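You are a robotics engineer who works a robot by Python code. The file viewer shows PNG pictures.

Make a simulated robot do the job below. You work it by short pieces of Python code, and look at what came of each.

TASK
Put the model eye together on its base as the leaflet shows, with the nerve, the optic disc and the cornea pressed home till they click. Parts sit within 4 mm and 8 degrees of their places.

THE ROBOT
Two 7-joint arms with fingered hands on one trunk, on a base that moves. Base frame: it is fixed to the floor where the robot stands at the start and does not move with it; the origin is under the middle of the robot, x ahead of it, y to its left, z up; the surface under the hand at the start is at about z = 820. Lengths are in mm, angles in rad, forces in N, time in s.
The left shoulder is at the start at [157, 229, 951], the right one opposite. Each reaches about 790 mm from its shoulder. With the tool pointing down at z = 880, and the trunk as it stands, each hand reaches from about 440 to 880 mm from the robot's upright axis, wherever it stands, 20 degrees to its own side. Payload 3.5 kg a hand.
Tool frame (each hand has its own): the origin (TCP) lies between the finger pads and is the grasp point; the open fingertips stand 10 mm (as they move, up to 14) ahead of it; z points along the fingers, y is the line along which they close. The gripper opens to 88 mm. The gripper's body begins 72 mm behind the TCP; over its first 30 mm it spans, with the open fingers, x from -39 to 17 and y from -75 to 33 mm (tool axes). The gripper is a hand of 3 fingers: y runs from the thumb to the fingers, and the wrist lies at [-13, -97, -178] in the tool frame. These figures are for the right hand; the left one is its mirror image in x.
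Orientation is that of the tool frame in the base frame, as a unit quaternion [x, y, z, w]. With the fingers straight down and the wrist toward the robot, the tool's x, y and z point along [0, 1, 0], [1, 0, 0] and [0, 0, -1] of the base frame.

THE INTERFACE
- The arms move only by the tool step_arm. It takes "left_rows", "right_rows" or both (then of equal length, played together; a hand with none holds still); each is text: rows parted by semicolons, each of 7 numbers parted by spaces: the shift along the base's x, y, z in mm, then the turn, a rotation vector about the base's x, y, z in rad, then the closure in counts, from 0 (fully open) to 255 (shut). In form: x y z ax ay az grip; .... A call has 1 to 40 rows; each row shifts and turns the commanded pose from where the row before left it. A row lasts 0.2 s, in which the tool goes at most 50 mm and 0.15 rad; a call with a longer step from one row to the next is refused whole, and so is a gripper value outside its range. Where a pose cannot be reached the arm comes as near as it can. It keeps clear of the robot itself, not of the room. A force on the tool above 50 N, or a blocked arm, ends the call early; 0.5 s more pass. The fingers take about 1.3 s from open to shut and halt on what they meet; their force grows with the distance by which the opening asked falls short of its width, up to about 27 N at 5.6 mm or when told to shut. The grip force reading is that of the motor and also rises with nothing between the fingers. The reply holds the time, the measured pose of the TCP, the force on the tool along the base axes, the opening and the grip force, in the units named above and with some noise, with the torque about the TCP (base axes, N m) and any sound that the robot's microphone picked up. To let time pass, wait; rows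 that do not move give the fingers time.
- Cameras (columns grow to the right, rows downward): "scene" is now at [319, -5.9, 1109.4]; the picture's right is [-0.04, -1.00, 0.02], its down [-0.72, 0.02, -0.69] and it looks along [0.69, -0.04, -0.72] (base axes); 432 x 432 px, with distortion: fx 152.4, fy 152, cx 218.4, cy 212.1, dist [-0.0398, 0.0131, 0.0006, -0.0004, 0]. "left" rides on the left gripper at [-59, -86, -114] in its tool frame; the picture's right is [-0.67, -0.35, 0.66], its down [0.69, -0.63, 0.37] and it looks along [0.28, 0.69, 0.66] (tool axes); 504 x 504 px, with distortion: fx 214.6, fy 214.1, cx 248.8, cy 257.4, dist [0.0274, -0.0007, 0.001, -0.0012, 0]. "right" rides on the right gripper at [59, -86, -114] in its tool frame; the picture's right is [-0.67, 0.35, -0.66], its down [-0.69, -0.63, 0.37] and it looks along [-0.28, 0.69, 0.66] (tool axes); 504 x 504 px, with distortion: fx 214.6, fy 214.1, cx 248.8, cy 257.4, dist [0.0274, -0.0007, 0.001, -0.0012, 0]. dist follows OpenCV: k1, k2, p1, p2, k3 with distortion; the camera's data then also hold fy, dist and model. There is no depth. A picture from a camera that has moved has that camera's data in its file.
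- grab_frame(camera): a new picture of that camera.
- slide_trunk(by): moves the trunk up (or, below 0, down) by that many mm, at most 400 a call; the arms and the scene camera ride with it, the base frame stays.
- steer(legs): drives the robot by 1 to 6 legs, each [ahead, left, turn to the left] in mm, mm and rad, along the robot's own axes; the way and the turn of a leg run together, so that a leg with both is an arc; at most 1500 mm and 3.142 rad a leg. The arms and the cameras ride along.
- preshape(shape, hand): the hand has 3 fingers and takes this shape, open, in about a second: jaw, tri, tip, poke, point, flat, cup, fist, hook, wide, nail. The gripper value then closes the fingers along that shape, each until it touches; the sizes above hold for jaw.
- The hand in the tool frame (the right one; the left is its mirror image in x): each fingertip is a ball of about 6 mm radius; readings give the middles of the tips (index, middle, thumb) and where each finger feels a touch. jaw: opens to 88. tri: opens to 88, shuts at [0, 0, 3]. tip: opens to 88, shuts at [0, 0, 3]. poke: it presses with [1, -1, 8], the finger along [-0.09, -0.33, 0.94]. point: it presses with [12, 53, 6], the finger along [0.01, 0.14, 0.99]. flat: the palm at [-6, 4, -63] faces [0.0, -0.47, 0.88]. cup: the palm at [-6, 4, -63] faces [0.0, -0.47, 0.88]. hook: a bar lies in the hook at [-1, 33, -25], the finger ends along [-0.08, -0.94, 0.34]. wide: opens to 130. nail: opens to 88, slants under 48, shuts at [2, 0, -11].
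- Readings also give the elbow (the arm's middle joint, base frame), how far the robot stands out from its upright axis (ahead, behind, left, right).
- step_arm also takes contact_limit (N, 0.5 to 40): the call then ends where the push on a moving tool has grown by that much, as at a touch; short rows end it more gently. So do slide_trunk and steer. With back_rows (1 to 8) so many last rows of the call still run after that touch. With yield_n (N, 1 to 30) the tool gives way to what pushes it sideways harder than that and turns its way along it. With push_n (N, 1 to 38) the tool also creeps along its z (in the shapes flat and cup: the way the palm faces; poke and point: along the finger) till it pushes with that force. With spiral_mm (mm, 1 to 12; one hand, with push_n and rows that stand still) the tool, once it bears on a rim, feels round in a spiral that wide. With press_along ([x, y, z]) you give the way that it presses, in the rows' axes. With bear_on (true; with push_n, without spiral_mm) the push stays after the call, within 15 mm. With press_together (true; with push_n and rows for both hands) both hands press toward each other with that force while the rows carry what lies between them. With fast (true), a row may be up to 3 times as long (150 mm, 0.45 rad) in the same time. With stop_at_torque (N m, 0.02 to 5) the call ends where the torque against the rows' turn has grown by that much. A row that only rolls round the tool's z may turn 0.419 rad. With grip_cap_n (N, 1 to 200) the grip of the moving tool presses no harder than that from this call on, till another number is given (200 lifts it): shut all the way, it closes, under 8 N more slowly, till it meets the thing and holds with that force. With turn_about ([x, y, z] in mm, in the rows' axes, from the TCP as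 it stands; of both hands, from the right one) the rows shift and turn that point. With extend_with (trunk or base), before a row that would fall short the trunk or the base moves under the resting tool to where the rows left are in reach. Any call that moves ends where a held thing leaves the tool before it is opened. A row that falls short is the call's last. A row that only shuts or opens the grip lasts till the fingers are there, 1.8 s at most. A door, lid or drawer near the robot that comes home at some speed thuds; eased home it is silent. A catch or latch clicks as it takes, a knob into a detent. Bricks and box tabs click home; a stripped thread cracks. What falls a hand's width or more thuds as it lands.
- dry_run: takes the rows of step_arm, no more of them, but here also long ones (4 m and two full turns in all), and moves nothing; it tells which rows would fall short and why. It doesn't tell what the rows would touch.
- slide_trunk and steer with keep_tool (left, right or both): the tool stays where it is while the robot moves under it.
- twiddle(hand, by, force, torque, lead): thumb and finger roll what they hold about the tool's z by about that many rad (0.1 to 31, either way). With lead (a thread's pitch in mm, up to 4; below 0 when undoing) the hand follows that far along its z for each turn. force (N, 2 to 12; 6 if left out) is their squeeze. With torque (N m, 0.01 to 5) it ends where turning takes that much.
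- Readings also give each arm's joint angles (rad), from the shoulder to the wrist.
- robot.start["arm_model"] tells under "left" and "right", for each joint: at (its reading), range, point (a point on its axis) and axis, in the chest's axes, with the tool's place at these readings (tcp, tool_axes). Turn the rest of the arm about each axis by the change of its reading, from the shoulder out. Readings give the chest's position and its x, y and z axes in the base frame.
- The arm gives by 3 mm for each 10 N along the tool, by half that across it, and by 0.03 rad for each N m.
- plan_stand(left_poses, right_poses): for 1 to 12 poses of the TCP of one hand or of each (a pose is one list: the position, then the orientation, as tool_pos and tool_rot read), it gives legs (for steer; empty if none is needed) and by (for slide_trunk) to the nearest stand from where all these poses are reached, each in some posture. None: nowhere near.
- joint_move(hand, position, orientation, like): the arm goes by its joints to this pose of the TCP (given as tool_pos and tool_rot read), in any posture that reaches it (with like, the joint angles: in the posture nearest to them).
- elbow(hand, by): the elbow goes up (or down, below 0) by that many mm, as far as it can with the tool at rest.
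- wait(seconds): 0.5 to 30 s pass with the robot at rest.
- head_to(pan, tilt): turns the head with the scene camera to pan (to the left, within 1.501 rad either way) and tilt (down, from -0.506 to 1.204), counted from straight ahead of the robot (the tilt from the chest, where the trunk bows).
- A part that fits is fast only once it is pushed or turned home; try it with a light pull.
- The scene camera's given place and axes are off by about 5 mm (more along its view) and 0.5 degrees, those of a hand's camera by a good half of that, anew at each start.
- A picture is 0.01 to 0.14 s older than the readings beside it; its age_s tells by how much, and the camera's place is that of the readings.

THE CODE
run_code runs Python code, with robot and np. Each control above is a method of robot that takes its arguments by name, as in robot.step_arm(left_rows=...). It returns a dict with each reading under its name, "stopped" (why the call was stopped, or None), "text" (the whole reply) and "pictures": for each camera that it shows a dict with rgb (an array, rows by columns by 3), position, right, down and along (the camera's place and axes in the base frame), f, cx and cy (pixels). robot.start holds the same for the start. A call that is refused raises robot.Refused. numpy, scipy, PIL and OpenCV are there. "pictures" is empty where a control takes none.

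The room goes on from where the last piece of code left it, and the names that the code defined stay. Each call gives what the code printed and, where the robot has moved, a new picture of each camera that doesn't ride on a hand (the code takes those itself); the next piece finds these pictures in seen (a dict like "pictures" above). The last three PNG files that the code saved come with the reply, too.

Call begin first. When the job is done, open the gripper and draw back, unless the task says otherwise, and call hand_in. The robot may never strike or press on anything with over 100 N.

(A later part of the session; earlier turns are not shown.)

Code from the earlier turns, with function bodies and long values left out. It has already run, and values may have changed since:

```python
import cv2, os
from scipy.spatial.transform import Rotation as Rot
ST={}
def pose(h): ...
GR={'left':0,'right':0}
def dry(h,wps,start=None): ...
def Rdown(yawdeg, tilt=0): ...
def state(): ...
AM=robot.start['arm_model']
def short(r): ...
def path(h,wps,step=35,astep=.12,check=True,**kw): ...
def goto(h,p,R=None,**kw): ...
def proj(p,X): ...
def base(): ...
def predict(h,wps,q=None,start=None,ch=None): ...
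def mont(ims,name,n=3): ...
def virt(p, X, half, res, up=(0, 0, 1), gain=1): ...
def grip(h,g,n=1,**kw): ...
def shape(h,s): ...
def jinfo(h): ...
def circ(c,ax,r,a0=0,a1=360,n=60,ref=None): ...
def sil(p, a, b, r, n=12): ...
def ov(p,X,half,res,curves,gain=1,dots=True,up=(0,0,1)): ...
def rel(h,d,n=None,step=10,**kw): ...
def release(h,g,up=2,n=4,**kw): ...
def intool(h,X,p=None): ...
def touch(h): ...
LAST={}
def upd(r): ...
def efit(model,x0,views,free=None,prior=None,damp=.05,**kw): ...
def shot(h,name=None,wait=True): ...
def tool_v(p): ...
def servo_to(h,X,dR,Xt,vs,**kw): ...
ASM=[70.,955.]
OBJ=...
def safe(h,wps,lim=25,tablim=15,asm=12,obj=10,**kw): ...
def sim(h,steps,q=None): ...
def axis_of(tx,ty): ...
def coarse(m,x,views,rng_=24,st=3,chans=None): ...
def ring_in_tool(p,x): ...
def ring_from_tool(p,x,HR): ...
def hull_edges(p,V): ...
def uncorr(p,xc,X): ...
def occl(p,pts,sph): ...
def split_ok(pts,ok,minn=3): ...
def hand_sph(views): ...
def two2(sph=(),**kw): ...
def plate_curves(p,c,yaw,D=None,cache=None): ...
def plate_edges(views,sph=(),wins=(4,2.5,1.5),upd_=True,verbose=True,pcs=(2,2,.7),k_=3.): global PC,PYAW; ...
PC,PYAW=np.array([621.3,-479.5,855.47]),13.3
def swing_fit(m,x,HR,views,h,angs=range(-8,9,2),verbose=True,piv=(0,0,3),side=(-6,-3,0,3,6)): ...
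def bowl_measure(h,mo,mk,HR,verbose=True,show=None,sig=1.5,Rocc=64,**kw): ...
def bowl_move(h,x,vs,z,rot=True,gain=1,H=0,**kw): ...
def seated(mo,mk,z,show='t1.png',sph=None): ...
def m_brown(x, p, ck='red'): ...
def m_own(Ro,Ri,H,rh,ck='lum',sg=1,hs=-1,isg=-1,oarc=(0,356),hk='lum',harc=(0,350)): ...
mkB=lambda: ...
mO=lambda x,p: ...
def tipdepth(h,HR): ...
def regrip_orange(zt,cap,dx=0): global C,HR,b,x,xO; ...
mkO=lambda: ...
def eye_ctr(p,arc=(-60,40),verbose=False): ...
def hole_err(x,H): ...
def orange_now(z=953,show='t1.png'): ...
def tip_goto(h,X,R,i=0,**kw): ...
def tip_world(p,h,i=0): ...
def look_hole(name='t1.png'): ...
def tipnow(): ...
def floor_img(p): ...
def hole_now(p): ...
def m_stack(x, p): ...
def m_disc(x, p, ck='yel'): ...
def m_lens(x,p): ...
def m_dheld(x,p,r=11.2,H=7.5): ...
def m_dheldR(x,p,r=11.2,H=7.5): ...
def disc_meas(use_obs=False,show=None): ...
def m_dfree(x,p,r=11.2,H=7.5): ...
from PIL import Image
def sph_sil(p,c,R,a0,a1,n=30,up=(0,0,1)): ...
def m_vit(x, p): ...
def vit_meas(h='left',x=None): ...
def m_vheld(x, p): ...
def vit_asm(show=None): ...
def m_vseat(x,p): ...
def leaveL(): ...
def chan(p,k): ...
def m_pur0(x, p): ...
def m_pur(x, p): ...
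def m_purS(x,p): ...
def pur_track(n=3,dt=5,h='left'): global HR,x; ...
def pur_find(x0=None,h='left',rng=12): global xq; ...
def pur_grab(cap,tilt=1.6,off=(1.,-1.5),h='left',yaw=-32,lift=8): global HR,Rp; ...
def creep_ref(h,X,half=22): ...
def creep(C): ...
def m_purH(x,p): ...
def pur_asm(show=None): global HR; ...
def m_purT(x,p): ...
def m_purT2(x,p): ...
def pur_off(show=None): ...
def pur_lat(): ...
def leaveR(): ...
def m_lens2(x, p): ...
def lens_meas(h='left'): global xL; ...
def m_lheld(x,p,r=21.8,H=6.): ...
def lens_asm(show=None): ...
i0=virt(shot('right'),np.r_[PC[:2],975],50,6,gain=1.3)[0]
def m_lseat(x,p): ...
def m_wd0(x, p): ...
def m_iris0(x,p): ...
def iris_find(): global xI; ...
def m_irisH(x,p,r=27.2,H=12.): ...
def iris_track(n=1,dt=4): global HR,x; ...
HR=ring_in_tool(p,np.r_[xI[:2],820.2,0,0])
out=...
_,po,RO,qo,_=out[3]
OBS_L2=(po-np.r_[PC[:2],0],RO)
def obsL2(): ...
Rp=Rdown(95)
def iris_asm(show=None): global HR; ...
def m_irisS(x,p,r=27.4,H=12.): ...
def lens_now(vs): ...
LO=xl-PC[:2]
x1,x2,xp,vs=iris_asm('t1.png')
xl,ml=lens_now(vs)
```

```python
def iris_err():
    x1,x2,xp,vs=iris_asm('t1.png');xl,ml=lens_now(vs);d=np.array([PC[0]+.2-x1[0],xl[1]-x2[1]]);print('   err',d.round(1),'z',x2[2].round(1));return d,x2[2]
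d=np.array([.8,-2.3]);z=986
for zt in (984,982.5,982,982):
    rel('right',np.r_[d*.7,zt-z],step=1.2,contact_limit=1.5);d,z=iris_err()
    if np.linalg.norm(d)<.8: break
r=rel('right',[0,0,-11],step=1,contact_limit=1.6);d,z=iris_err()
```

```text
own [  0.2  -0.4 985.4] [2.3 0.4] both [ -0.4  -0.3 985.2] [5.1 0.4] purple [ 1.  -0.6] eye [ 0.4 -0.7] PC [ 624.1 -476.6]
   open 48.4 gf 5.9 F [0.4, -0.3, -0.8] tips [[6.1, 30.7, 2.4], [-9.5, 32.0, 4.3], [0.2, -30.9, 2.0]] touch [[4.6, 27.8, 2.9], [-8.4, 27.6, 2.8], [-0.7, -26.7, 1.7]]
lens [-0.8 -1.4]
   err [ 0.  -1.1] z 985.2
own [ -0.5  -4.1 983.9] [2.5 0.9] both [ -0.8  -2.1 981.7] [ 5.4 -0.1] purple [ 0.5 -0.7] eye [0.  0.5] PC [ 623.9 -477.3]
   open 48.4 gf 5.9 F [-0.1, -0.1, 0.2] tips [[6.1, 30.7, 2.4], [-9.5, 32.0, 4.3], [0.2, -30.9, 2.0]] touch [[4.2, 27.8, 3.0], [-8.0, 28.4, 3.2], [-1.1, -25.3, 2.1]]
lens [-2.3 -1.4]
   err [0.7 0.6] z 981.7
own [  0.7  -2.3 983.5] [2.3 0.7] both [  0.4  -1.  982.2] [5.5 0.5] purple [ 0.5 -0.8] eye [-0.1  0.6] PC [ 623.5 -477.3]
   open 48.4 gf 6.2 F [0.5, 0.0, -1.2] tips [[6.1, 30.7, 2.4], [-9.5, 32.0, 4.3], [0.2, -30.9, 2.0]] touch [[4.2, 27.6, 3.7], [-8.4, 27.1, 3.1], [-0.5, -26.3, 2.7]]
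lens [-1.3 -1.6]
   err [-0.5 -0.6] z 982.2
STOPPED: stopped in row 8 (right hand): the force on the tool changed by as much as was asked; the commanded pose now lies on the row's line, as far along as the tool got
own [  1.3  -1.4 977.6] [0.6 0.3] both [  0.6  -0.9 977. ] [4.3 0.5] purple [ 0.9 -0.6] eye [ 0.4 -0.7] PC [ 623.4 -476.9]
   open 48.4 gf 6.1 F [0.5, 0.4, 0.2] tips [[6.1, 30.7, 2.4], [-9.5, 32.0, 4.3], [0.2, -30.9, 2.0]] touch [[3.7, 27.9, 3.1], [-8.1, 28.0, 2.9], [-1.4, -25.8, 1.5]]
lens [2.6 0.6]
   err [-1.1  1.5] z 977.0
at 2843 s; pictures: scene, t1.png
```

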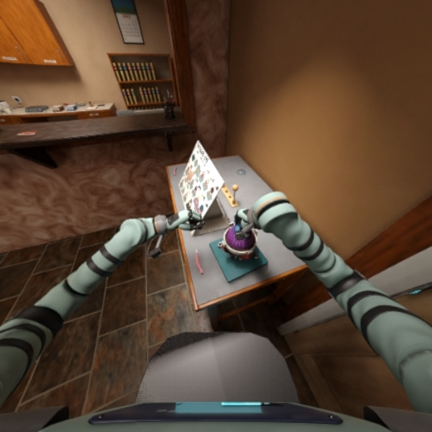

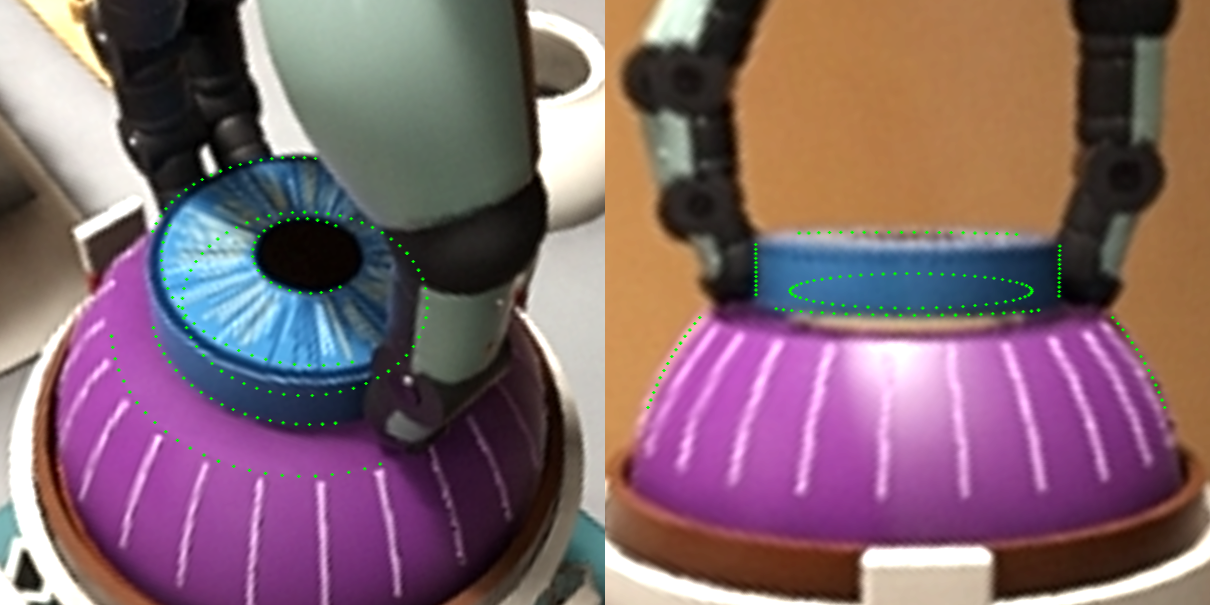

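```python
GR['right']=112;release('right',65,up=2,n=5);state();touch('right')
rel('right',[0,0,40],step=5,contact_limit=3);touch('right')
vs=two2([(np.r_[PC[:2],939],63)],verbose=False)
def m_irisT(x,p,r=27.2,H=12.):
    ax=axis_of(x[3],x[4]);c=np.array(x[:3]);v=p['position']-c;v=v-ax*(v@ax)
    if p['cam']=='right': return [(circ(c+ax*H,ax,9.36,0,350,24,v),'lum',-1),(circ(c+ax*H,ax,r-2.4,-180,30,40,v),'lum',1)]
    return [(circ(c,ax,r,-55,55,24,v),'pur',-1),(circ(c+ax*H,ax,r,130,230,20,v),'blu',1)]+[(s,'blu',1) for s in sil(p,c+ax*4,c+ax*(H-1.5),27.4,n=12)]
x=efit(m_irisT,np.r_[PC[:2]+[.5,-1],975,0,0],vs,wins=(4,2,1.5),gmin=2);print((x[:3]-np.r_[PC[:2],0]).round(1),x[3:].round(1));IRIS=x.copy()
mont([ov(p,np.r_[PC[:2],978],50,6,[c[0] for c in m_irisT(x,p)],gain=1.2) for p in vs],'t1.png',2)
```

```text
open 66.5 gf 0.1 F [0.3, -0.2, 0.7] tips [[5.2, 39.7, 4.0], [-9.0, 38.7, 4.0], [-0.2, -39.0, 3.3]] touch None
   open 66.5 gf 0.1 F [0.1, 0.0, -0.2] tips [[5.2, 39.7, 4.0], [-9.0, 38.7, 4.0], [-0.2, -39.0, 3.3]] touch None
fit [ 624.07 -478.25  976.26    0.94    0.09] n 137 med 0.22 sd [0.13 0.12 0.12 0.27 0.39]
[  0.5  -0.9 976.3] [0.9 0.1]
at 2848 s; pictures: scene, t1.png
```

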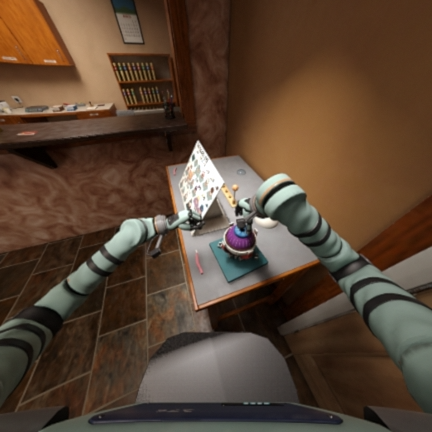

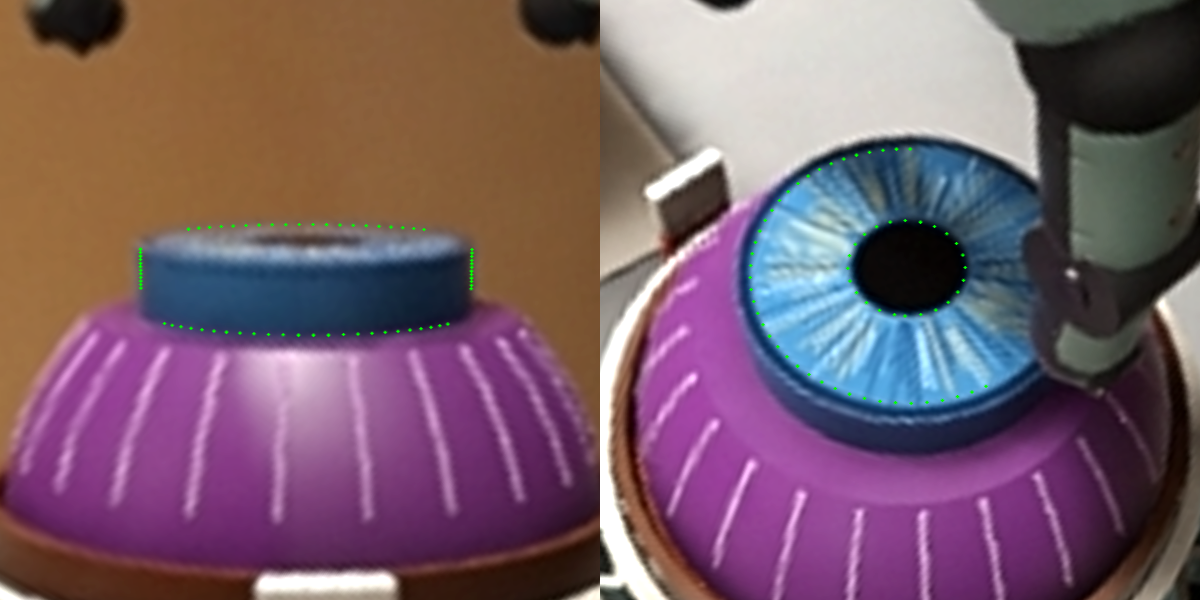

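```python
ASM[1]=989.
safe('right',[(np.r_[PC[:2]+[-10,0],1035],Rdown(100))],asm=5)
def planeimg(p,h,x0,ylim,zlim,res=6,gain=2.):
    pp,RR=pose(h);ys=np.arange(ylim[1],ylim[0],-1/res);zs=np.arange(zlim[0],zlim[1],1/res);Y,Z=np.meshgrid(ys,zs)
    P=pp+RR.apply(np.c_[np.full(Y.size,x0),Y.ravel(),Z.ravel()]);uv=proj(p,P).astype(np.float32).reshape(*Y.shape,2)
    im=cv2.remap(p['rgb'],uv[...,0],uv[...,1],cv2.INTER_CUBIC);im=(255*np.clip(im/255.*gain,0,1)**.7).astype(np.uint8).copy()
    for y in range(int(np.ceil(ylim[0]/10))*10,int(ylim[1]),10):
        u=int((ylim[1]-y)*res);cv2.line(im,(u,0),(u,8),(0,255,0),1);cv2.putText(im,str(y),(u-10,20),0,.4,(0,255,0))
        for z in range(int(np.ceil(zlim[0]/10))*10,int(zlim[1]),10):
            v=int((z-zlim[0])*res);cv2.circle(im,(u,v),1,(0,255,0),-1);cv2.putText(im,str(z),(2,v+4),0,.4,(0,255,0))
    for t in ST[h+'_fingertips']: cv2.drawMarker(im,(int((ylim[1]-t[1])*res),int((t[2]-zlim[0])*res)),(255,0,0),cv2.MARKER_CROSS,8)
    return im
ims=[];FG={}
for g in (135,190,232):
    grip('right',g,n=3);p=shot('left');print(g,ST['right_opening'],ST['right_fingertips']);ims.append(planeimg(p,'right',2,(-52,52),(-85,18),gain=1.3));FG[g]=ims[-1]
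mont(ims,'t1.png',3)
```

```text
135 41.5 [[4.7, 26.9, 3.8], [-8.5, 25.4, 3.5], [-0.3, -27.0, 2.1]]
190 21.8 [[4.5, 16.8, 3.9], [-9.1, 16.9, 3.6], [-0.2, -18.0, 1.6]]
232 7.3 [[5.4, 10.2, 2.8], [-9.6, 9.9, 3.2], [0.2, -11.0, 2.6]]
at 2855 s; pictures: scene, t1.png
```

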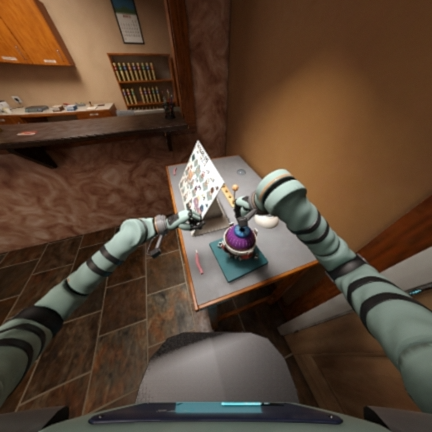

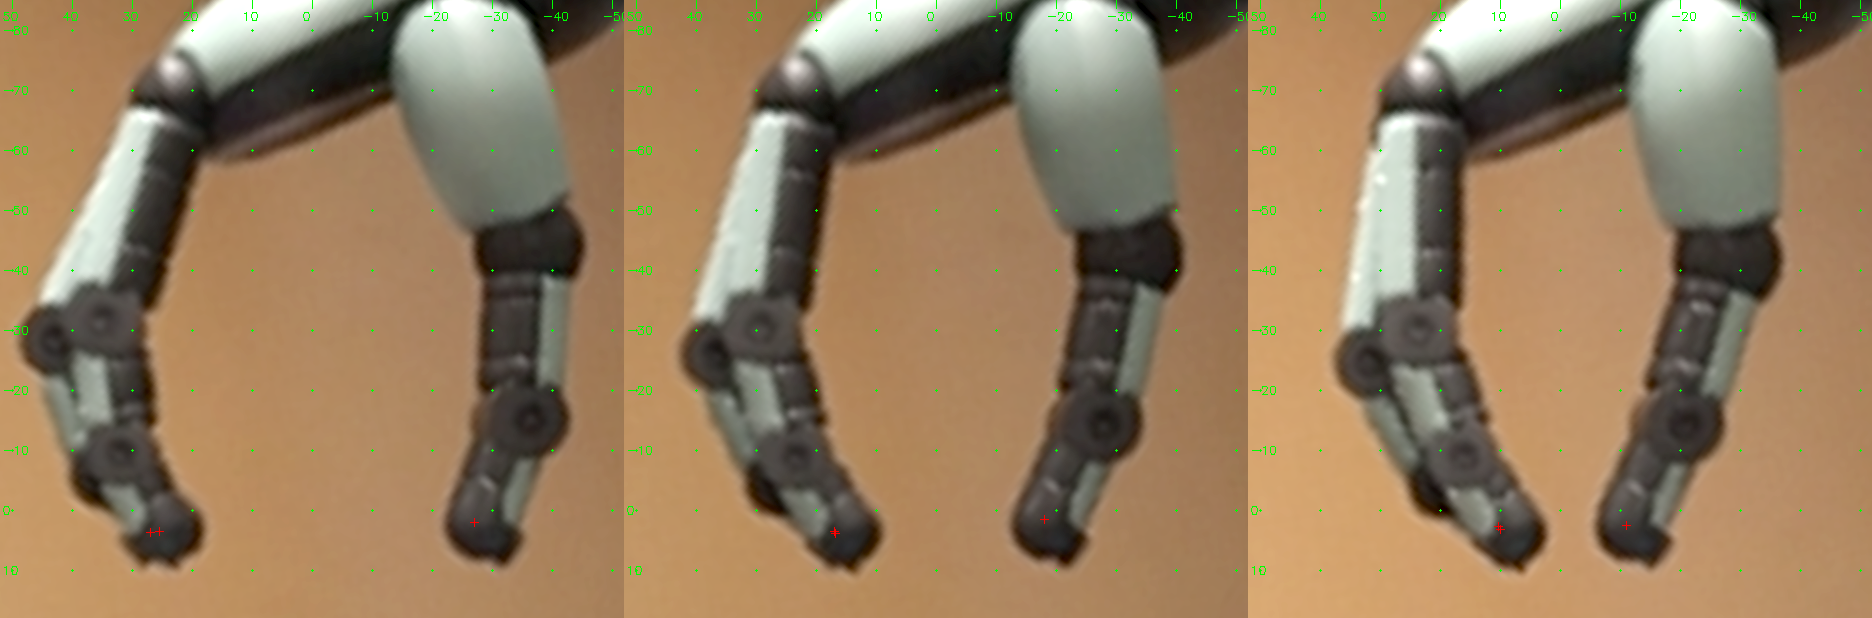

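```python
def m_wdH(x,p):
    ax=axis_of(x[3],x[4]);c=np.array(x[:3]);v=p['position']-c;v=v-ax*(v@ax)
    A=(lambda a,b:(a,b)) if p['cam']=='left' else (lambda a,b:(-b,-a))
    return [(circ(c,ax,59.8,*A(-35,58),30,v),'lum',0),(circ(c+ax*48,ax,29.05,*A(50,135),20,v),'lum',-1),(circ(c+ax*48,ax,29.05,*A(-5,45),12,v),'lum',-1),(sph_sil(p,c-ax*.2,59.8,*A(70,135),24),'lum',1),(sph_sil(p,c-ax*.2,59.8,*A(265,295),10),'lum',0)]
OSK={'dome'};Rp=Rdown(95);grip('right',185,n=3)
safe('right',[(np.r_[PC[:2],1050],Rp),([720,-420,1045],Rp),([823,-320,1000],Rp),([823,-320,900],Rp)],step=20,asm=5);jinfo('right')
xw=np.r_[823,-319.5,820.2,0,0]
def wd_find(rng=0):
    global xw
    p=shot('right');x=np.r_[xw[:2],820.2,0,0]
    if rng: x=coarse(m_wdH,x,[p],rng_=rng,st=1.5)
    xw=efit(m_wdH,x,[p],free=[0,1],wins=(4,2,1.5),gmin=1.5,verbose=False);e=intool('right',xw[:3]+[0,0,48]);print('dome',xw[:2].round(1),'lip in tool',e.round(1));return p,e
p,e=wd_find(4.5)
mont([ov(p,xw[:3]+[0,0,30],75,4.5,[c[0] for c in m_wdH(xw,p)],gain=.9)],'t1.png',1)
```

```text
right pos [822.9, -321.1, 899.3] q [0.833, 0.489, -0.195, 1.234, 1.038, -1.461, 0.391] elb [842.8, -696.5, 1016.0] {'leaf': 177, 'wall': 39, 'tab': 95, 'counter': 775, 'asm': 65, 'obj': 129}
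dome [ 822.  -319.2] lip in tool [ 0.8  2.  31.5]
at 2861 s; pictures: scene, t1.png
```

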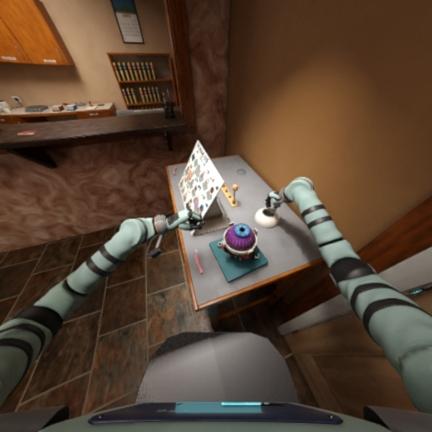

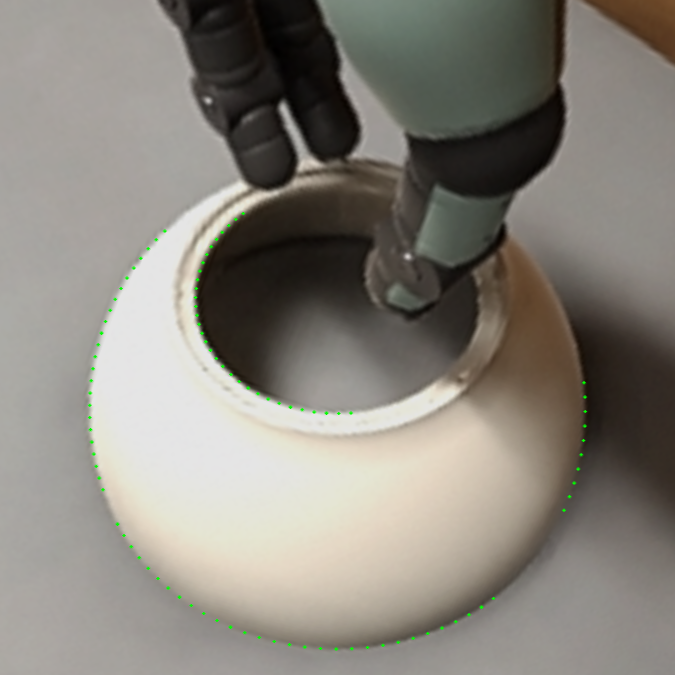

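```python
upd(robot.elbow(hand='right',by=-12));shape('right','tip');grip('right',190,n=4);state();print(ST['right_opening'],ST['right_fingertips']);jinfo('right')
off=np.array([0.5,-.5,0])
goto('right',np.r_[xw[:2],884]-Rp.apply(off),Rp,step=5,check=False,contact_limit=2.5)
for i in range(3):
    p,e=wd_find()
    if np.abs(e[:2]-off[:2]).max()<1.2: break
    rel('right',Rp.apply(np.r_[(e[:2]-off[:2])*.6,0]),step=1.5)
r=rel('right',[0,0,868-pose('right')[0][2]],step=2,contact_limit=2);p,e=wd_find()
for g in (170,160,152,145,138):
    grip('right',g,n=2);state();print(g,end=' ');touch('right')
    t=LAST.get('right_touch')
    if t and t[0] is not None and t[2] is not None: break
p,e=wd_find()
mont([ov(p,xw[:3]+[0,0,45],50,6,[c[0] for c in m_wdH(xw,p)],gain=1.),virt(shot('left'),xw[:3]+[0,0,55],60,5,gain=1.1)[0]],'t1.png',2)
```

```text
21.7 [[0.3, 16.9, 3.1], [-7.2, -3.2, -41.0], [-0.5, -18.1, 3.3]]
right pos [822.1, -321.7, 899.2] q [0.822, 0.401, -0.072, 1.229, 0.962, -1.517, 0.333] elb [820.1, -695.7, 1007.7] {'leaf': 175, 'wall': 58, 'tab': 95, 'counter': 775, 'asm': 62, 'obj': 127}
dome [ 823.8 -319.1] lip in tool [-1.1 -1.8 15. ]
dome [ 823.1 -320.8] lip in tool [ 0.9 -2.1 14.7]
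dome [ 822.3 -320.5] lip in tool [ 1.4 -1.  14.9]
dome [ 822.5 -319.8] lip in tool [ 1.  -0.8  0.2]
170    open 27.9 gf 0.1 F [-0.2, 0.0, -0.2] tips [[0.6, 19.2, 3.1], [-7.2, -3.2, -41.0], [-0.5, -20.5, 2.7]] touch None
160    open 32.0 gf 0.1 F [-0.1, 0.8, -0.1] tips [[-0.4, 21.2, 3.3], [-7.2, -3.2, -41.0], [0.1, -22.2, 2.6]] touch [[0.4, 28.5, 0.9], None, [-0.4, -30.4, 0.5]]
dome [ 822.9 -320.3] lip in tool [ 0.8 -1.4  0.5]
at 2875 s; pictures: scene, t1.png
```

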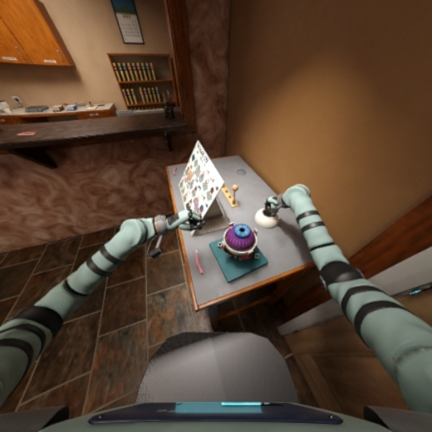

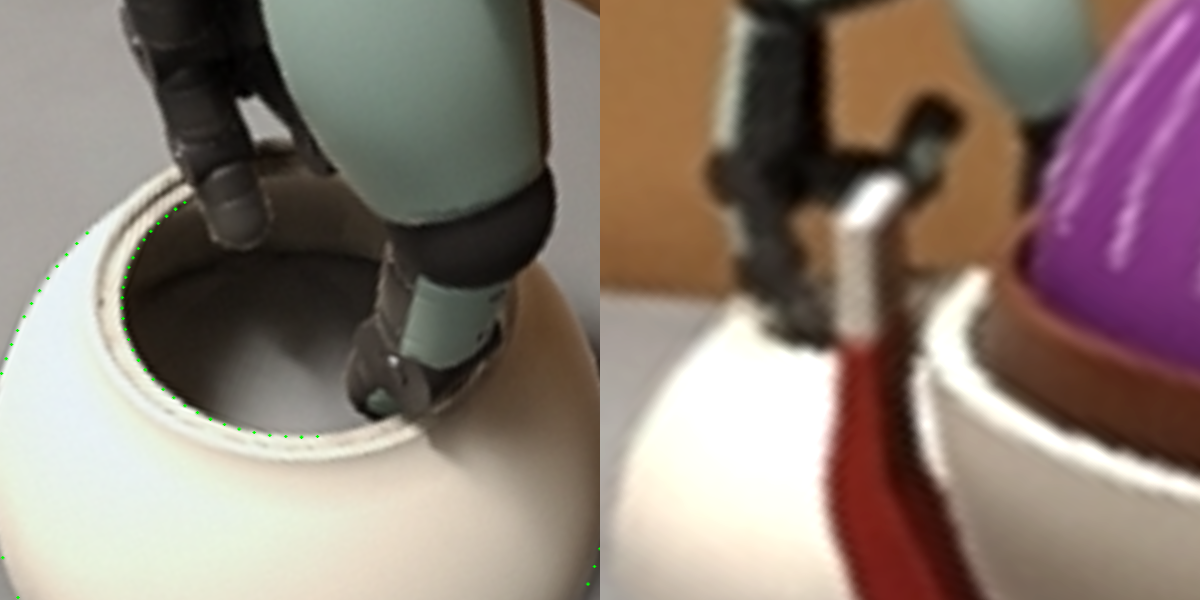

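```python
grip('right',146,n=2);state();touch('right')
rel('right',[0,0,2.5],step=1);state();touch('right')
grip('right',135,n=2);state();touch('right')
rel('right',[0,0,8],step=1.5);state();touch('right');print(pose('right')[0])
HW=(np.array([.8,-1,50.]),np.array([0,0,-1.]))
def wd_track(n=1,dt=4):
    global HW,x
    ims=[]
    for i in range(n):
        p=shot('right');x0=ring_from_tool(tool_v(p),np.zeros(5),HW);x=efit(m_wdH,x0,[p],wins=(6,4,2,1.5),gmin=1.5,verbose=False,prior=lambda x:(x-x0)*[.2,.2,.1,.2,.2]);HW=ring_in_tool(p,x)
        print('lip in tool',(HW[0]+HW[1]*48).round(1),'base z',x[2].round(1),'tilt',x[3:].round(1),end=' ');touch('right');ims.append(ov(p,x[:3]+[0,0,30],75,4,[c[0] for c in m_wdH(x,p)],gain=.95))
        if i<n-1: upd(robot.wait(seconds=dt))
    mont(ims,'t1.png',len(ims))
wd_track(2)
```

```text
open 34.0 gf 0.0 F [-1.1, -0.1, 2.9] tips [[-0.9, 21.6, 2.7], [-7.2, -3.2, -41.0], [-0.2, -22.5, 3.2]] touch [[0.3, 29.1, 1.3], None, [0.1, -29.5, 1.0]]
   open 31.2 gf 0.0 F [-0.8, -0.3, 0.8] tips [[-0.8, 23.1, 3.4], [-6.2, -3.6, -40.1], [-0.2, -23.6, 3.0]] touch [[-0.5, 29.2, 1.8], None, [3.6, -29.9, 4.1]]
   open 36.1 gf 1.7 F [-0.1, 0.6, 1.2] tips [[-0.3, 22.2, 3.6], [-7.0, -2.9, -40.3], [0.6, -23.4, 2.9]] touch [[-0.4, 27.8, 3.1], None, [3.0, -30.6, 3.3]]
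   open 35.5 gf 0.5 F [0.2, -0.7, -1.0] tips [[0.0, 22.7, 2.9], [-6.8, -3.0, -41.1], [0.0, -22.7, 1.5]] touch [[-1.7, 28.4, 4.3], None, [3.0, -30.2, 4.3]]
[ 823.2 -318.7  878.3]
lip in tool [ 0.9 -1.5  3.4] base z 826.9 tilt [-0.9  0.1]    open 35.5 gf 0.0 F [0.6, -0.1, -1.5] tips [[0.0, 22.7, 2.9], [-6.8, -3.0, -41.1], [0.0, -22.7, 1.5]] touch [[-2.1, 29.0, 4.4], None, [3.2, -29.1, 4.3]]
lip in tool [ 1.  -1.5  3.4] base z 826.9 tilt [-0.9  0.1]    open 35.5 gf 0.2 F [0.4, 0.9, -0.8] tips [[0.0, 22.7, 2.9], [-6.8, -3.0, -41.1], [0.0, -22.7, 1.5]] touch [[-2.3, 29.0, 3.8], None, [2.4, -30.5, 3.9]]
at 2889 s; pictures: scene, t1.png
```

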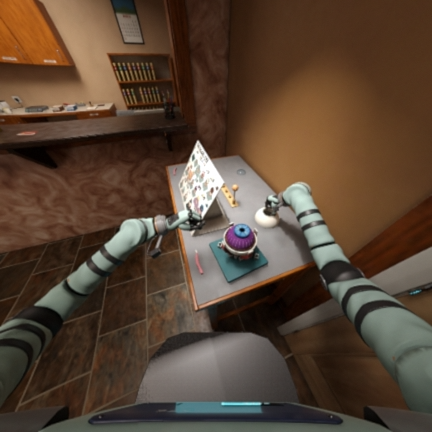

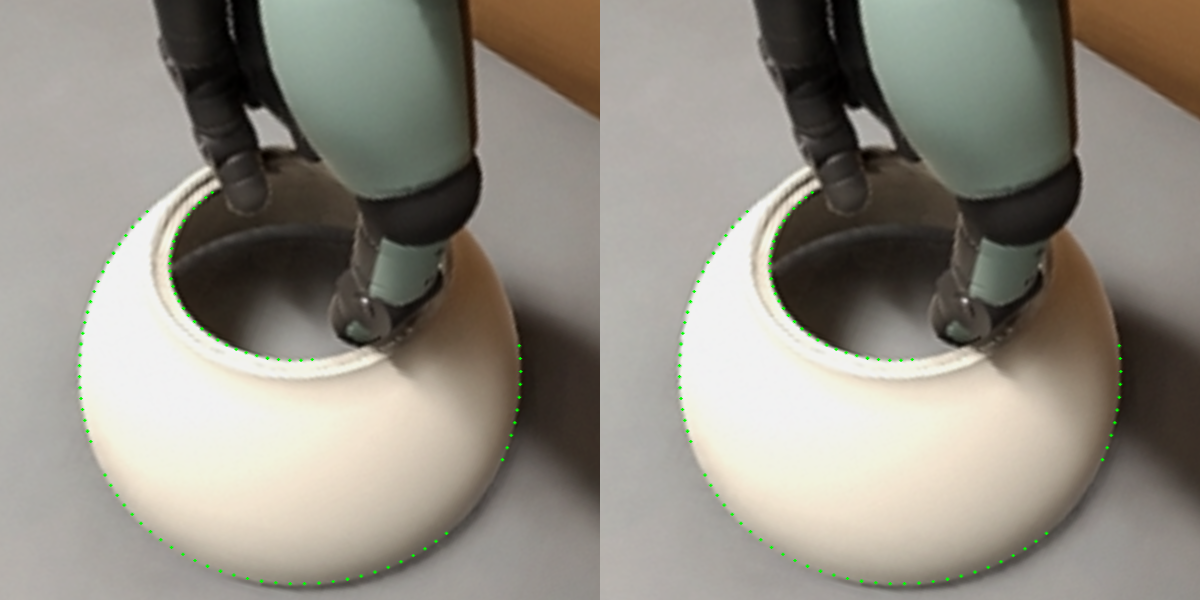

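```python
rel('right',[0,0,4],step=2);p0=pose('right')[0]
for k in range(4):
    path('right',[(p0+[-25,-25,2],Rp),(p0+[-25,-25,25],Rp),(p0+[5,-30,2],Rp),(p0,Rp)],step=20);wd_track(1);upd(robot.wait(seconds=4))
    if HW[0][2]>55: break
wd_track(1)
```

```text
lip in tool [ 0.4 -0.7  6.9] base z 828.5 tilt [-1.4  0.3]    open 35.6 gf 0.7 F [0.2, 0.1, -0.9] tips [[0.0, 22.7, 2.9], [-6.8, -3.0, -41.1], [0.0, -22.7, 1.5]] touch [[-1.5, 29.4, 4.5], None, [3.0, -30.1, 4.4]]
lip in tool [-6.  -5.2 14.5] base z 820.3 tilt [ 3.3 -0.6]    open 41.2 gf 0.0 F [-0.2, -0.2, -0.2] tips [[0.5, 27.3, 3.6], [-7.1, -3.1, -39.6], [0.2, -27.5, 2.4]] touch None
lip in tool [-5.9 -8.2 16.1] base z 819.2 tilt [ 7.5 -0.2]    open 41.2 gf 0.0 F [0.1, -0.6, -0.4] tips [[0.5, 27.3, 3.6], [-7.1, -3.1, -39.6], [0.2, -27.5, 2.4]] touch None
at 2903 s; pictures: scene, t1.png
```

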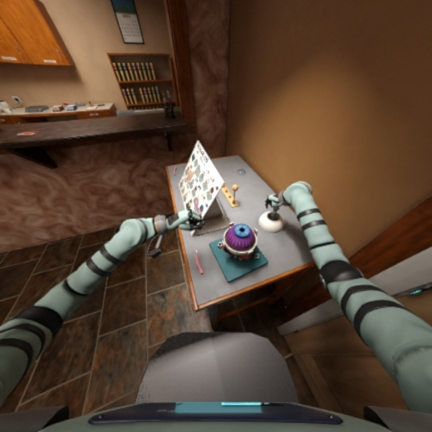

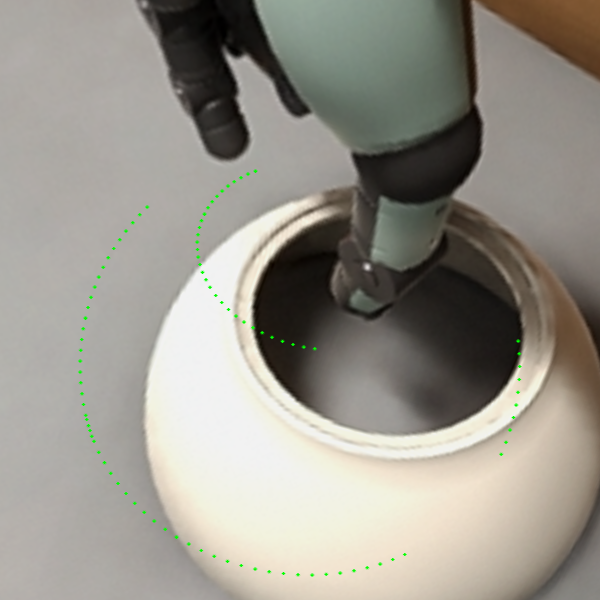

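```python
rel('right',[0,0,15],step=5);xw[:2]=[838,-345];p,e=wd_find(15);OBJ['dome']=(xw[0],xw[1],60,872)
Image.fromarray(ov(p,xw[:3]+[0,0,30],75,4,[c[0] for c in m_wdH(xw,p)],gain=.9)).save('t1.png')
def wall_pose(c,psi,tilt=-40,back=0):
    R=Rdown(psi,tilt);hd=np.array([np.cos(np.radians(psi)),np.sin(np.radians(psi)),0])
    return np.array(c,float)-hd*38.7+[0,0,46.7]+R.apply([2,0,-back]),R
for psi in (60,90,120,148,175,205):
    pa,Ra=wall_pose(xw[:3],psi);pb,Rb=wall_pose(np.r_[PC[:2],1000],psi);pc_,Rc=wall_pose(np.r_[PC[:2],957],psi)
    w,q=predict('right',[(pa+[0,0,90],Rdown(psi,-15)),(pa+[0,0,40],Ra),(pa,Ra)]);w2,q2=predict('right',[(pa+[0,0,180],Ra),(pb,Rb),(pc_,Rc)],q=q,start=(pa,Ra))
    print(psi,w,q.round(2));print('      ',w2,q2.round(2))
print(AM['right']['rg'])
```

```text
dome [ 834.1 -348.2] lip in tool [ -6.3 -30.5  29.7]
60 {'leaf': 127, 'wall': 65, 'tab': 29, 'counter': 785, 'asm': 65, 'obj': 140, 'err': 0.001} [ 1.12  0.3   0.08  0.61  0.96 -2.09  1.04]
       {'leaf': 19, 'wall': 97, 'tab': 74, 'counter': 785, 'asm': -1, 'obj': 157, 'err': 0.368} [ 1.21 -0.39  0.69  1.21  0.6  -2.85  1.48]
90 {'leaf': 161, 'wall': 54, 'tab': 29, 'counter': 799, 'asm': 79, 'obj': 153, 'err': 0.001} [ 1.17  0.36 -0.15  0.51  1.11 -1.99  0.5 ]
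       {'leaf': 96, 'wall': 19, 'tab': 74, 'counter': 803, 'asm': -12, 'obj': 165, 'err': 0.001} [ 1.18  0.62 -0.78  1.75  2.36 -2.57  2.05]
120 {'leaf': 178, 'wall': 29, 'tab': 29, 'counter': 790, 'asm': 88, 'obj': 144, 'err': 0.001} [ 1.23  0.37 -0.31  0.41  1.18 -1.88 -0.06]
       {'leaf': 95, 'wall': 23, 'tab': 74, 'counter': 797, 'asm': -12, 'obj': 163, 'err': 0.001} [ 1.2   0.61 -0.8   1.72  2.36 -2.59  1.52]
148 {'leaf': 175, 'wall': 33, 'tab': 29, 'counter': 781, 'asm': 88, 'obj': 135, 'err': 0.001} [ 1.27  0.37 -0.37  0.34  1.19 -1.8  -0.59]
       {'leaf': 98, 'wall': 29, 'tab': 74, 'counter': 792, 'asm': -12, 'obj': 165, 'err': 0.001} [ 1.2   0.59 -0.79  1.7   2.34 -2.61  1.04]
175 {'leaf': 175, 'wall': 22, 'tab': 29, 'counter': 776, 'asm': 85, 'obj': 130, 'err': 0.012} [ 1.27  0.36 -0.39  0.35  1.18 -1.77 -1.06]
       {'leaf': 100, 'wall': 36, 'tab': 74, 'counter': 790, 'asm': -12, 'obj': 169, 'err': 0.0} [ 1.19  0.56 -0.78  1.69  2.32 -2.65  0.58]
205 {'leaf': 177, 'wall': 20, 'tab': 29, 'counter': 773, 'asm': 80, 'obj': 126, 'err': 0.163} [ 1.21  0.29 -0.01  0.44  0.84 -1.84 -1.59]
       {'leaf': 42, 'wall': 74, 'tab': 74, 'counter': 779, 'asm': -22, 'obj': 169, 'err': 0.321} [ 0.94 -0.39  0.27  1.5   0.74 -2.85 -0.91]
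[[-1.152  2.967]
 [-0.401  2.566]
 [-2.566  2.566]
 [ 0.035  2.513]
 [-2.862  2.862]
 [-2.862  2.862]
 [-3.002  3.002]]
at 2904 s; pictures: scene, t1.png
```

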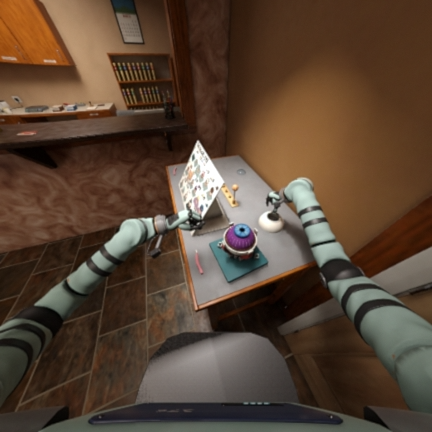

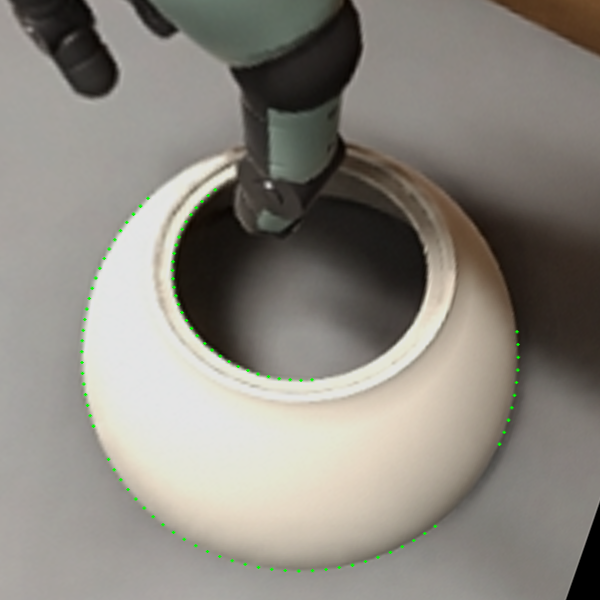

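```python
def wall_pose(c,psi,tilt=-40,back=0,rz=(-35.7,45.7)):
    R=Rdown(psi,tilt);hd=np.array([np.cos(np.radians(psi)),np.sin(np.radians(psi)),0])
    return np.array(c,float)+hd*rz[0]+[0,0,rz[1]]+R.apply([1.2,0,-back]),R
PSI=100;rel('right',[0,0,25],step=8);shape('right','jaw');grip('right',185,n=4)
pa,Ra=wall_pose(xw[:3],PSI,back=30)
safe('right',[(pa+[0,0,50],Rdown(PSI,-20)),(pa+[0,0,25],Ra)],step=12,astep=.08);jinfo('right')
def m_wdU(x,p):
    ax=axis_of(x[3],x[4]);c=np.array(x[:3]);v=p['position']-c;v=v-ax*(v@ax)
    return [(circ(c+ax*48,ax,29.05,0,355,60,v),'lum',-1),(sph_sil(p,c-ax*.2,59.8,0,355,80),'lum',0)]
p=shot('right');print(p['position'])
mont([ov(p,xw[:3]+[0,0,30],80,4.5,[c[0] for c in m_wdU(xw,p)],gain=.9)],'t1.png',1)
```

```text
right pos [836.2, -363.5, 914.5] q [1.396, 0.349, -0.176, 0.22, 1.072, -1.899, 0.239] elb [771.9, -604.3, 1157.9] {'leaf': 160, 'wall': 98, 'tab': 79, 'counter': 785, 'asm': 106, 'obj': 150}
[ 776.423 -370.779 1060.373]
at 2912 s; pictures: scene, t1.png
```

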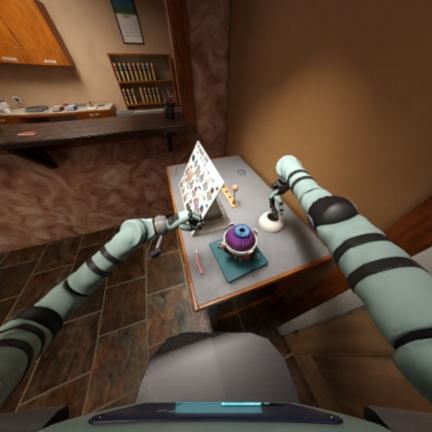

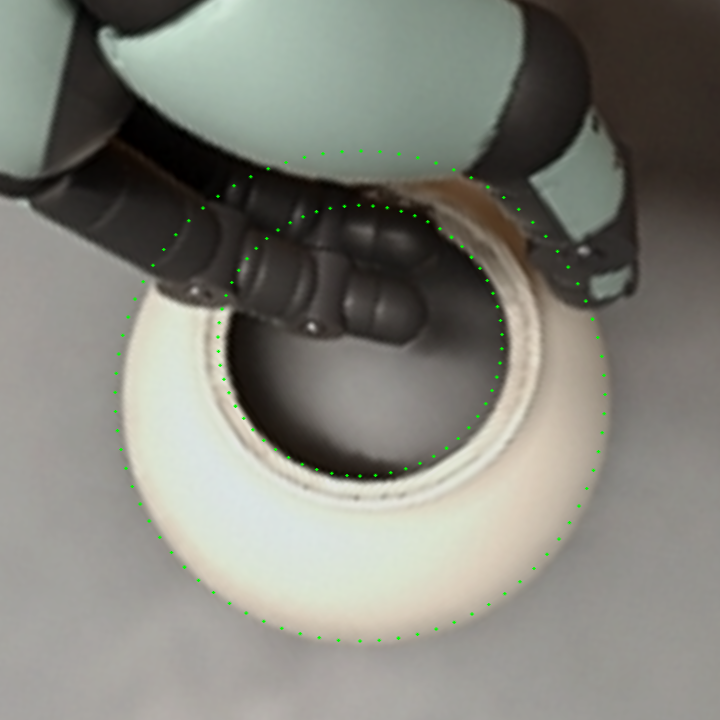

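```python
def m_wdU(x,p):
    ax=axis_of(x[3],x[4]);c=np.array(x[:3]);pp,RR=p['tools'][p['cam']];v=RR.apply([1,0,0]);v=v-ax*(v@ax)
    return [(circ(c+ax*48,ax,29.05,-80,70,40,v),'lum',-1),(circ(c+ax*51.3,ax,34.5,-80,70,30,v),'lum',0),(sph_sil(p,c-ax*.2,59.8,-90,60,50,up=-v),'lum',1)]
def wd_findU():
    global xw
    p=shot('right');xw=efit(m_wdU,np.r_[xw[:2],820.2,0,0],[p],free=[0,1],wins=(4,2,1.5),gmin=1.5,verbose=False);print('dome',xw[:2].round(1),'TCP err',(pose('right')[0]-wall_pose(xw[:3],PSI)[0]).round(1));return p
wd_findU();pa,Ra=wall_pose(xw[:3],PSI,back=30)
r=goto('right',pa,Ra,step=4,contact_limit=2);p=wd_findU();i0=ov(p,xw[:3]+[0,0,40],60,5,[c[0] for c in m_wdU(xw,p)],gain=.9)
if not r['stopped']:
    r=goto('right',wall_pose(xw[:3],PSI,back=15)[0],Ra,step=3,contact_limit=1.5);wd_findU();touch('right')
if not r['stopped']:
    r=goto('right',wall_pose(xw[:3],PSI)[0],Ra,step=2,contact_limit=1.5);touch('right')
p=wd_findU();jinfo('right')
mont([i0,ov(p,xw[:3]+[0,0,40],60,5,[c[0] for c in m_wdU(xw,p)],gain=.9)],'t1.png',2)
```

```text
dome [ 834.2 -350.1] TCP err [-3.3 22.  48.4]
Traceback (most recent call last):
  File "code353", line 8, in <module>
    r=goto('right',pa,Ra,step=4,contact_limit=2);p=wd_findU();i0=ov(p,xw[:3]+[0,0,40],60,5,[c[0] for c in m_wdU(xw,p)],gain=.9)
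  File "code7", line 23, in goto
    def goto(h,p,R=None,**kw): return path(h,[(p,R)],**kw)
                                      ~~~~^^^^^^^^^^^^^^^^
  File "code7", line 19, in path
    if s: raise RuntimeError('dry: '+str(s))
          ^^^^^^^^^^^^^^^^^^^^^^^^^^^^^^^^^^
RuntimeError: dry: {'right hand would fall short': 'row 1 (row 1: the arm is stretched; short by 26.0 mm and 0.017 rad; the last pose is in reach with the trunk moved by -100.0 mm; with extend_with the robot looks for a place from which the rows are in reach)'}
at 2913 s; pictures: scene
```

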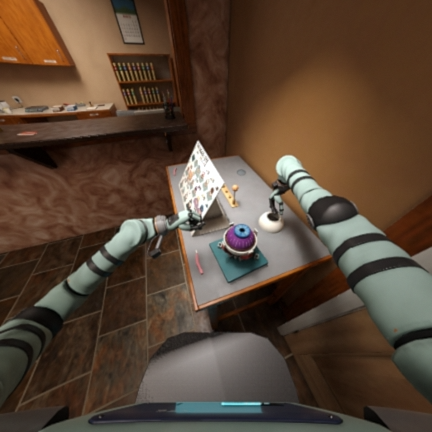

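```python
xy,t=base();st=(xy[0],xy[1],np.degrees(t),1132)
pb,Rb=wall_pose(np.r_[PC[:2],1000],PSI)
sim('right',[('b',*st),('h',*wall_pose(xw[:3],PSI,back=30)),('h',*wall_pose(xw[:3],PSI))]);sim('left',[('b',*st)])
r=upd(robot.slide_trunk(by=-60.,keep_tool='both'));print(r['stopped']);state();jinfo('right');jinfo('left')
wd_findU();pa,Ra=wall_pose(xw[:3],PSI,back=30)
r=goto('right',pa,Ra,step=4,contact_limit=2);p=wd_findU();i0=ov(p,xw[:3]+[0,0,40],60,5,[c[0] for c in m_wdU(xw,p)],gain=.9)
if not r['stopped']:
    r=goto('right',wall_pose(xw[:3],PSI,back=15)[0],Ra,step=3,contact_limit=1.5);wd_findU();touch('right')
if not r['stopped']:
    r=goto('right',wall_pose(xw[:3],PSI)[0],Ra,step=2,contact_limit=1.5);touch('right')
p=wd_findU();jinfo('right')
mont([i0,ov(p,xw[:3]+[0,0,40],60,5,[c[0] for c in m_wdU(xw,p)],gain=.9)],'t1.png',2)
```

```text
b [ 451. -899.   78. 1132.] [ 836. -364.  914.] {'leaf': 160, 'wall': 96, 'tab': 76, 'asm': 85, 'obj': 146} err 0.001 [ 1.31  0.39  0.01  0.73  1.3  -2.5   0.67] elb [ 794. -599. 1051.]
h [ 451. -899.   78. 1132.] [ 836. -366.  889.] {'leaf': 166, 'wall': 96, 'tab': 51, 'asm': 80, 'obj': 147} err 0.0 [ 1.26  0.38 -0.01  0.74  1.27 -2.42  0.62] elb [ 795. -604. 1038.]
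h [ 451. -899.   78. 1132.] [ 839. -385.  866.] {'leaf': 181, 'wall': 86, 'tab': 28, 'asm': 80, 'obj': 164} err 0.0 [ 1.14  0.37  0.02  0.89  1.31 -2.5   0.68] elb [ 801. -621. 1004.]
b [ 451. -899.   78. 1132.] [ 500. -445. 1008.] {'leaf': 91, 'wall': 456, 'tab': 77, 'asm': 55, 'obj': 292} err 0.0 [ 0.62  0.86 -0.47  2.07  1.98 -0.52 -0.48] elb [  63. -600.  956.]
None
right pos [836.0, -363.5, 914.3] q [1.396, 0.349, -0.176, 0.22, 1.072, -1.899, 0.239] elb [771.9, -604.3, 1157.9] {'leaf': 160, 'wall': 98, 'tab': 79, 'counter': 785, 'asm': 106, 'obj': 149}
left pos [499.8, -445.3, 1007.6] q [0.466, 0.696, -0.457, 1.906, 2.115, -0.656, -0.749] elb [85.9, -646.2, 983.5] {'leaf': 95, 'wall': 455, 'tab': 99, 'counter': 813, 'asm': 56, 'obj': 296}
dome [ 834.3 -350. ] TCP err [-3.3 21.8 48.4]
dome [ 833.3 -347. ] TCP err [ 0.1 13.  23. ]
  >> {'right hand out of reach, approached as far as the arm can': 'row 2 (row 2: the arm is stretched; short by 3.0 mm and 0.0 rad)'}
dome [ 833.8 -349.2] TCP err [-1.3 14.9 22.7]
   open 25.1 gf 0.0 F [0.0, 0.1, 0.3] tips [[5.3, 18.0, 2.8], [-8.9, 18.3, 2.7], [-0.2, -19.1, 2.3]] touch None
   open 25.1 gf 0.1 F [0.2, -0.4, -0.1] tips [[5.3, 18.0, 2.8], [-8.9, 18.3, 2.7], [-0.2, -19.1, 2.3]] touch None
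dome [ 834.2 -349.3] TCP err [-1.  -2.6 -0.3]
right pos [838.3, -387.2, 865.6] q [1.189, 0.496, -0.646, 0.606, 1.543, -1.902, 0.433] elb [819.0, -633.9, 1099.9] {'leaf': 179, 'wall': 68, 'tab': 31, 'counter': 804, 'asm': 77, 'obj': 166}
at 2923 s; pictures: scene, t1.png
```

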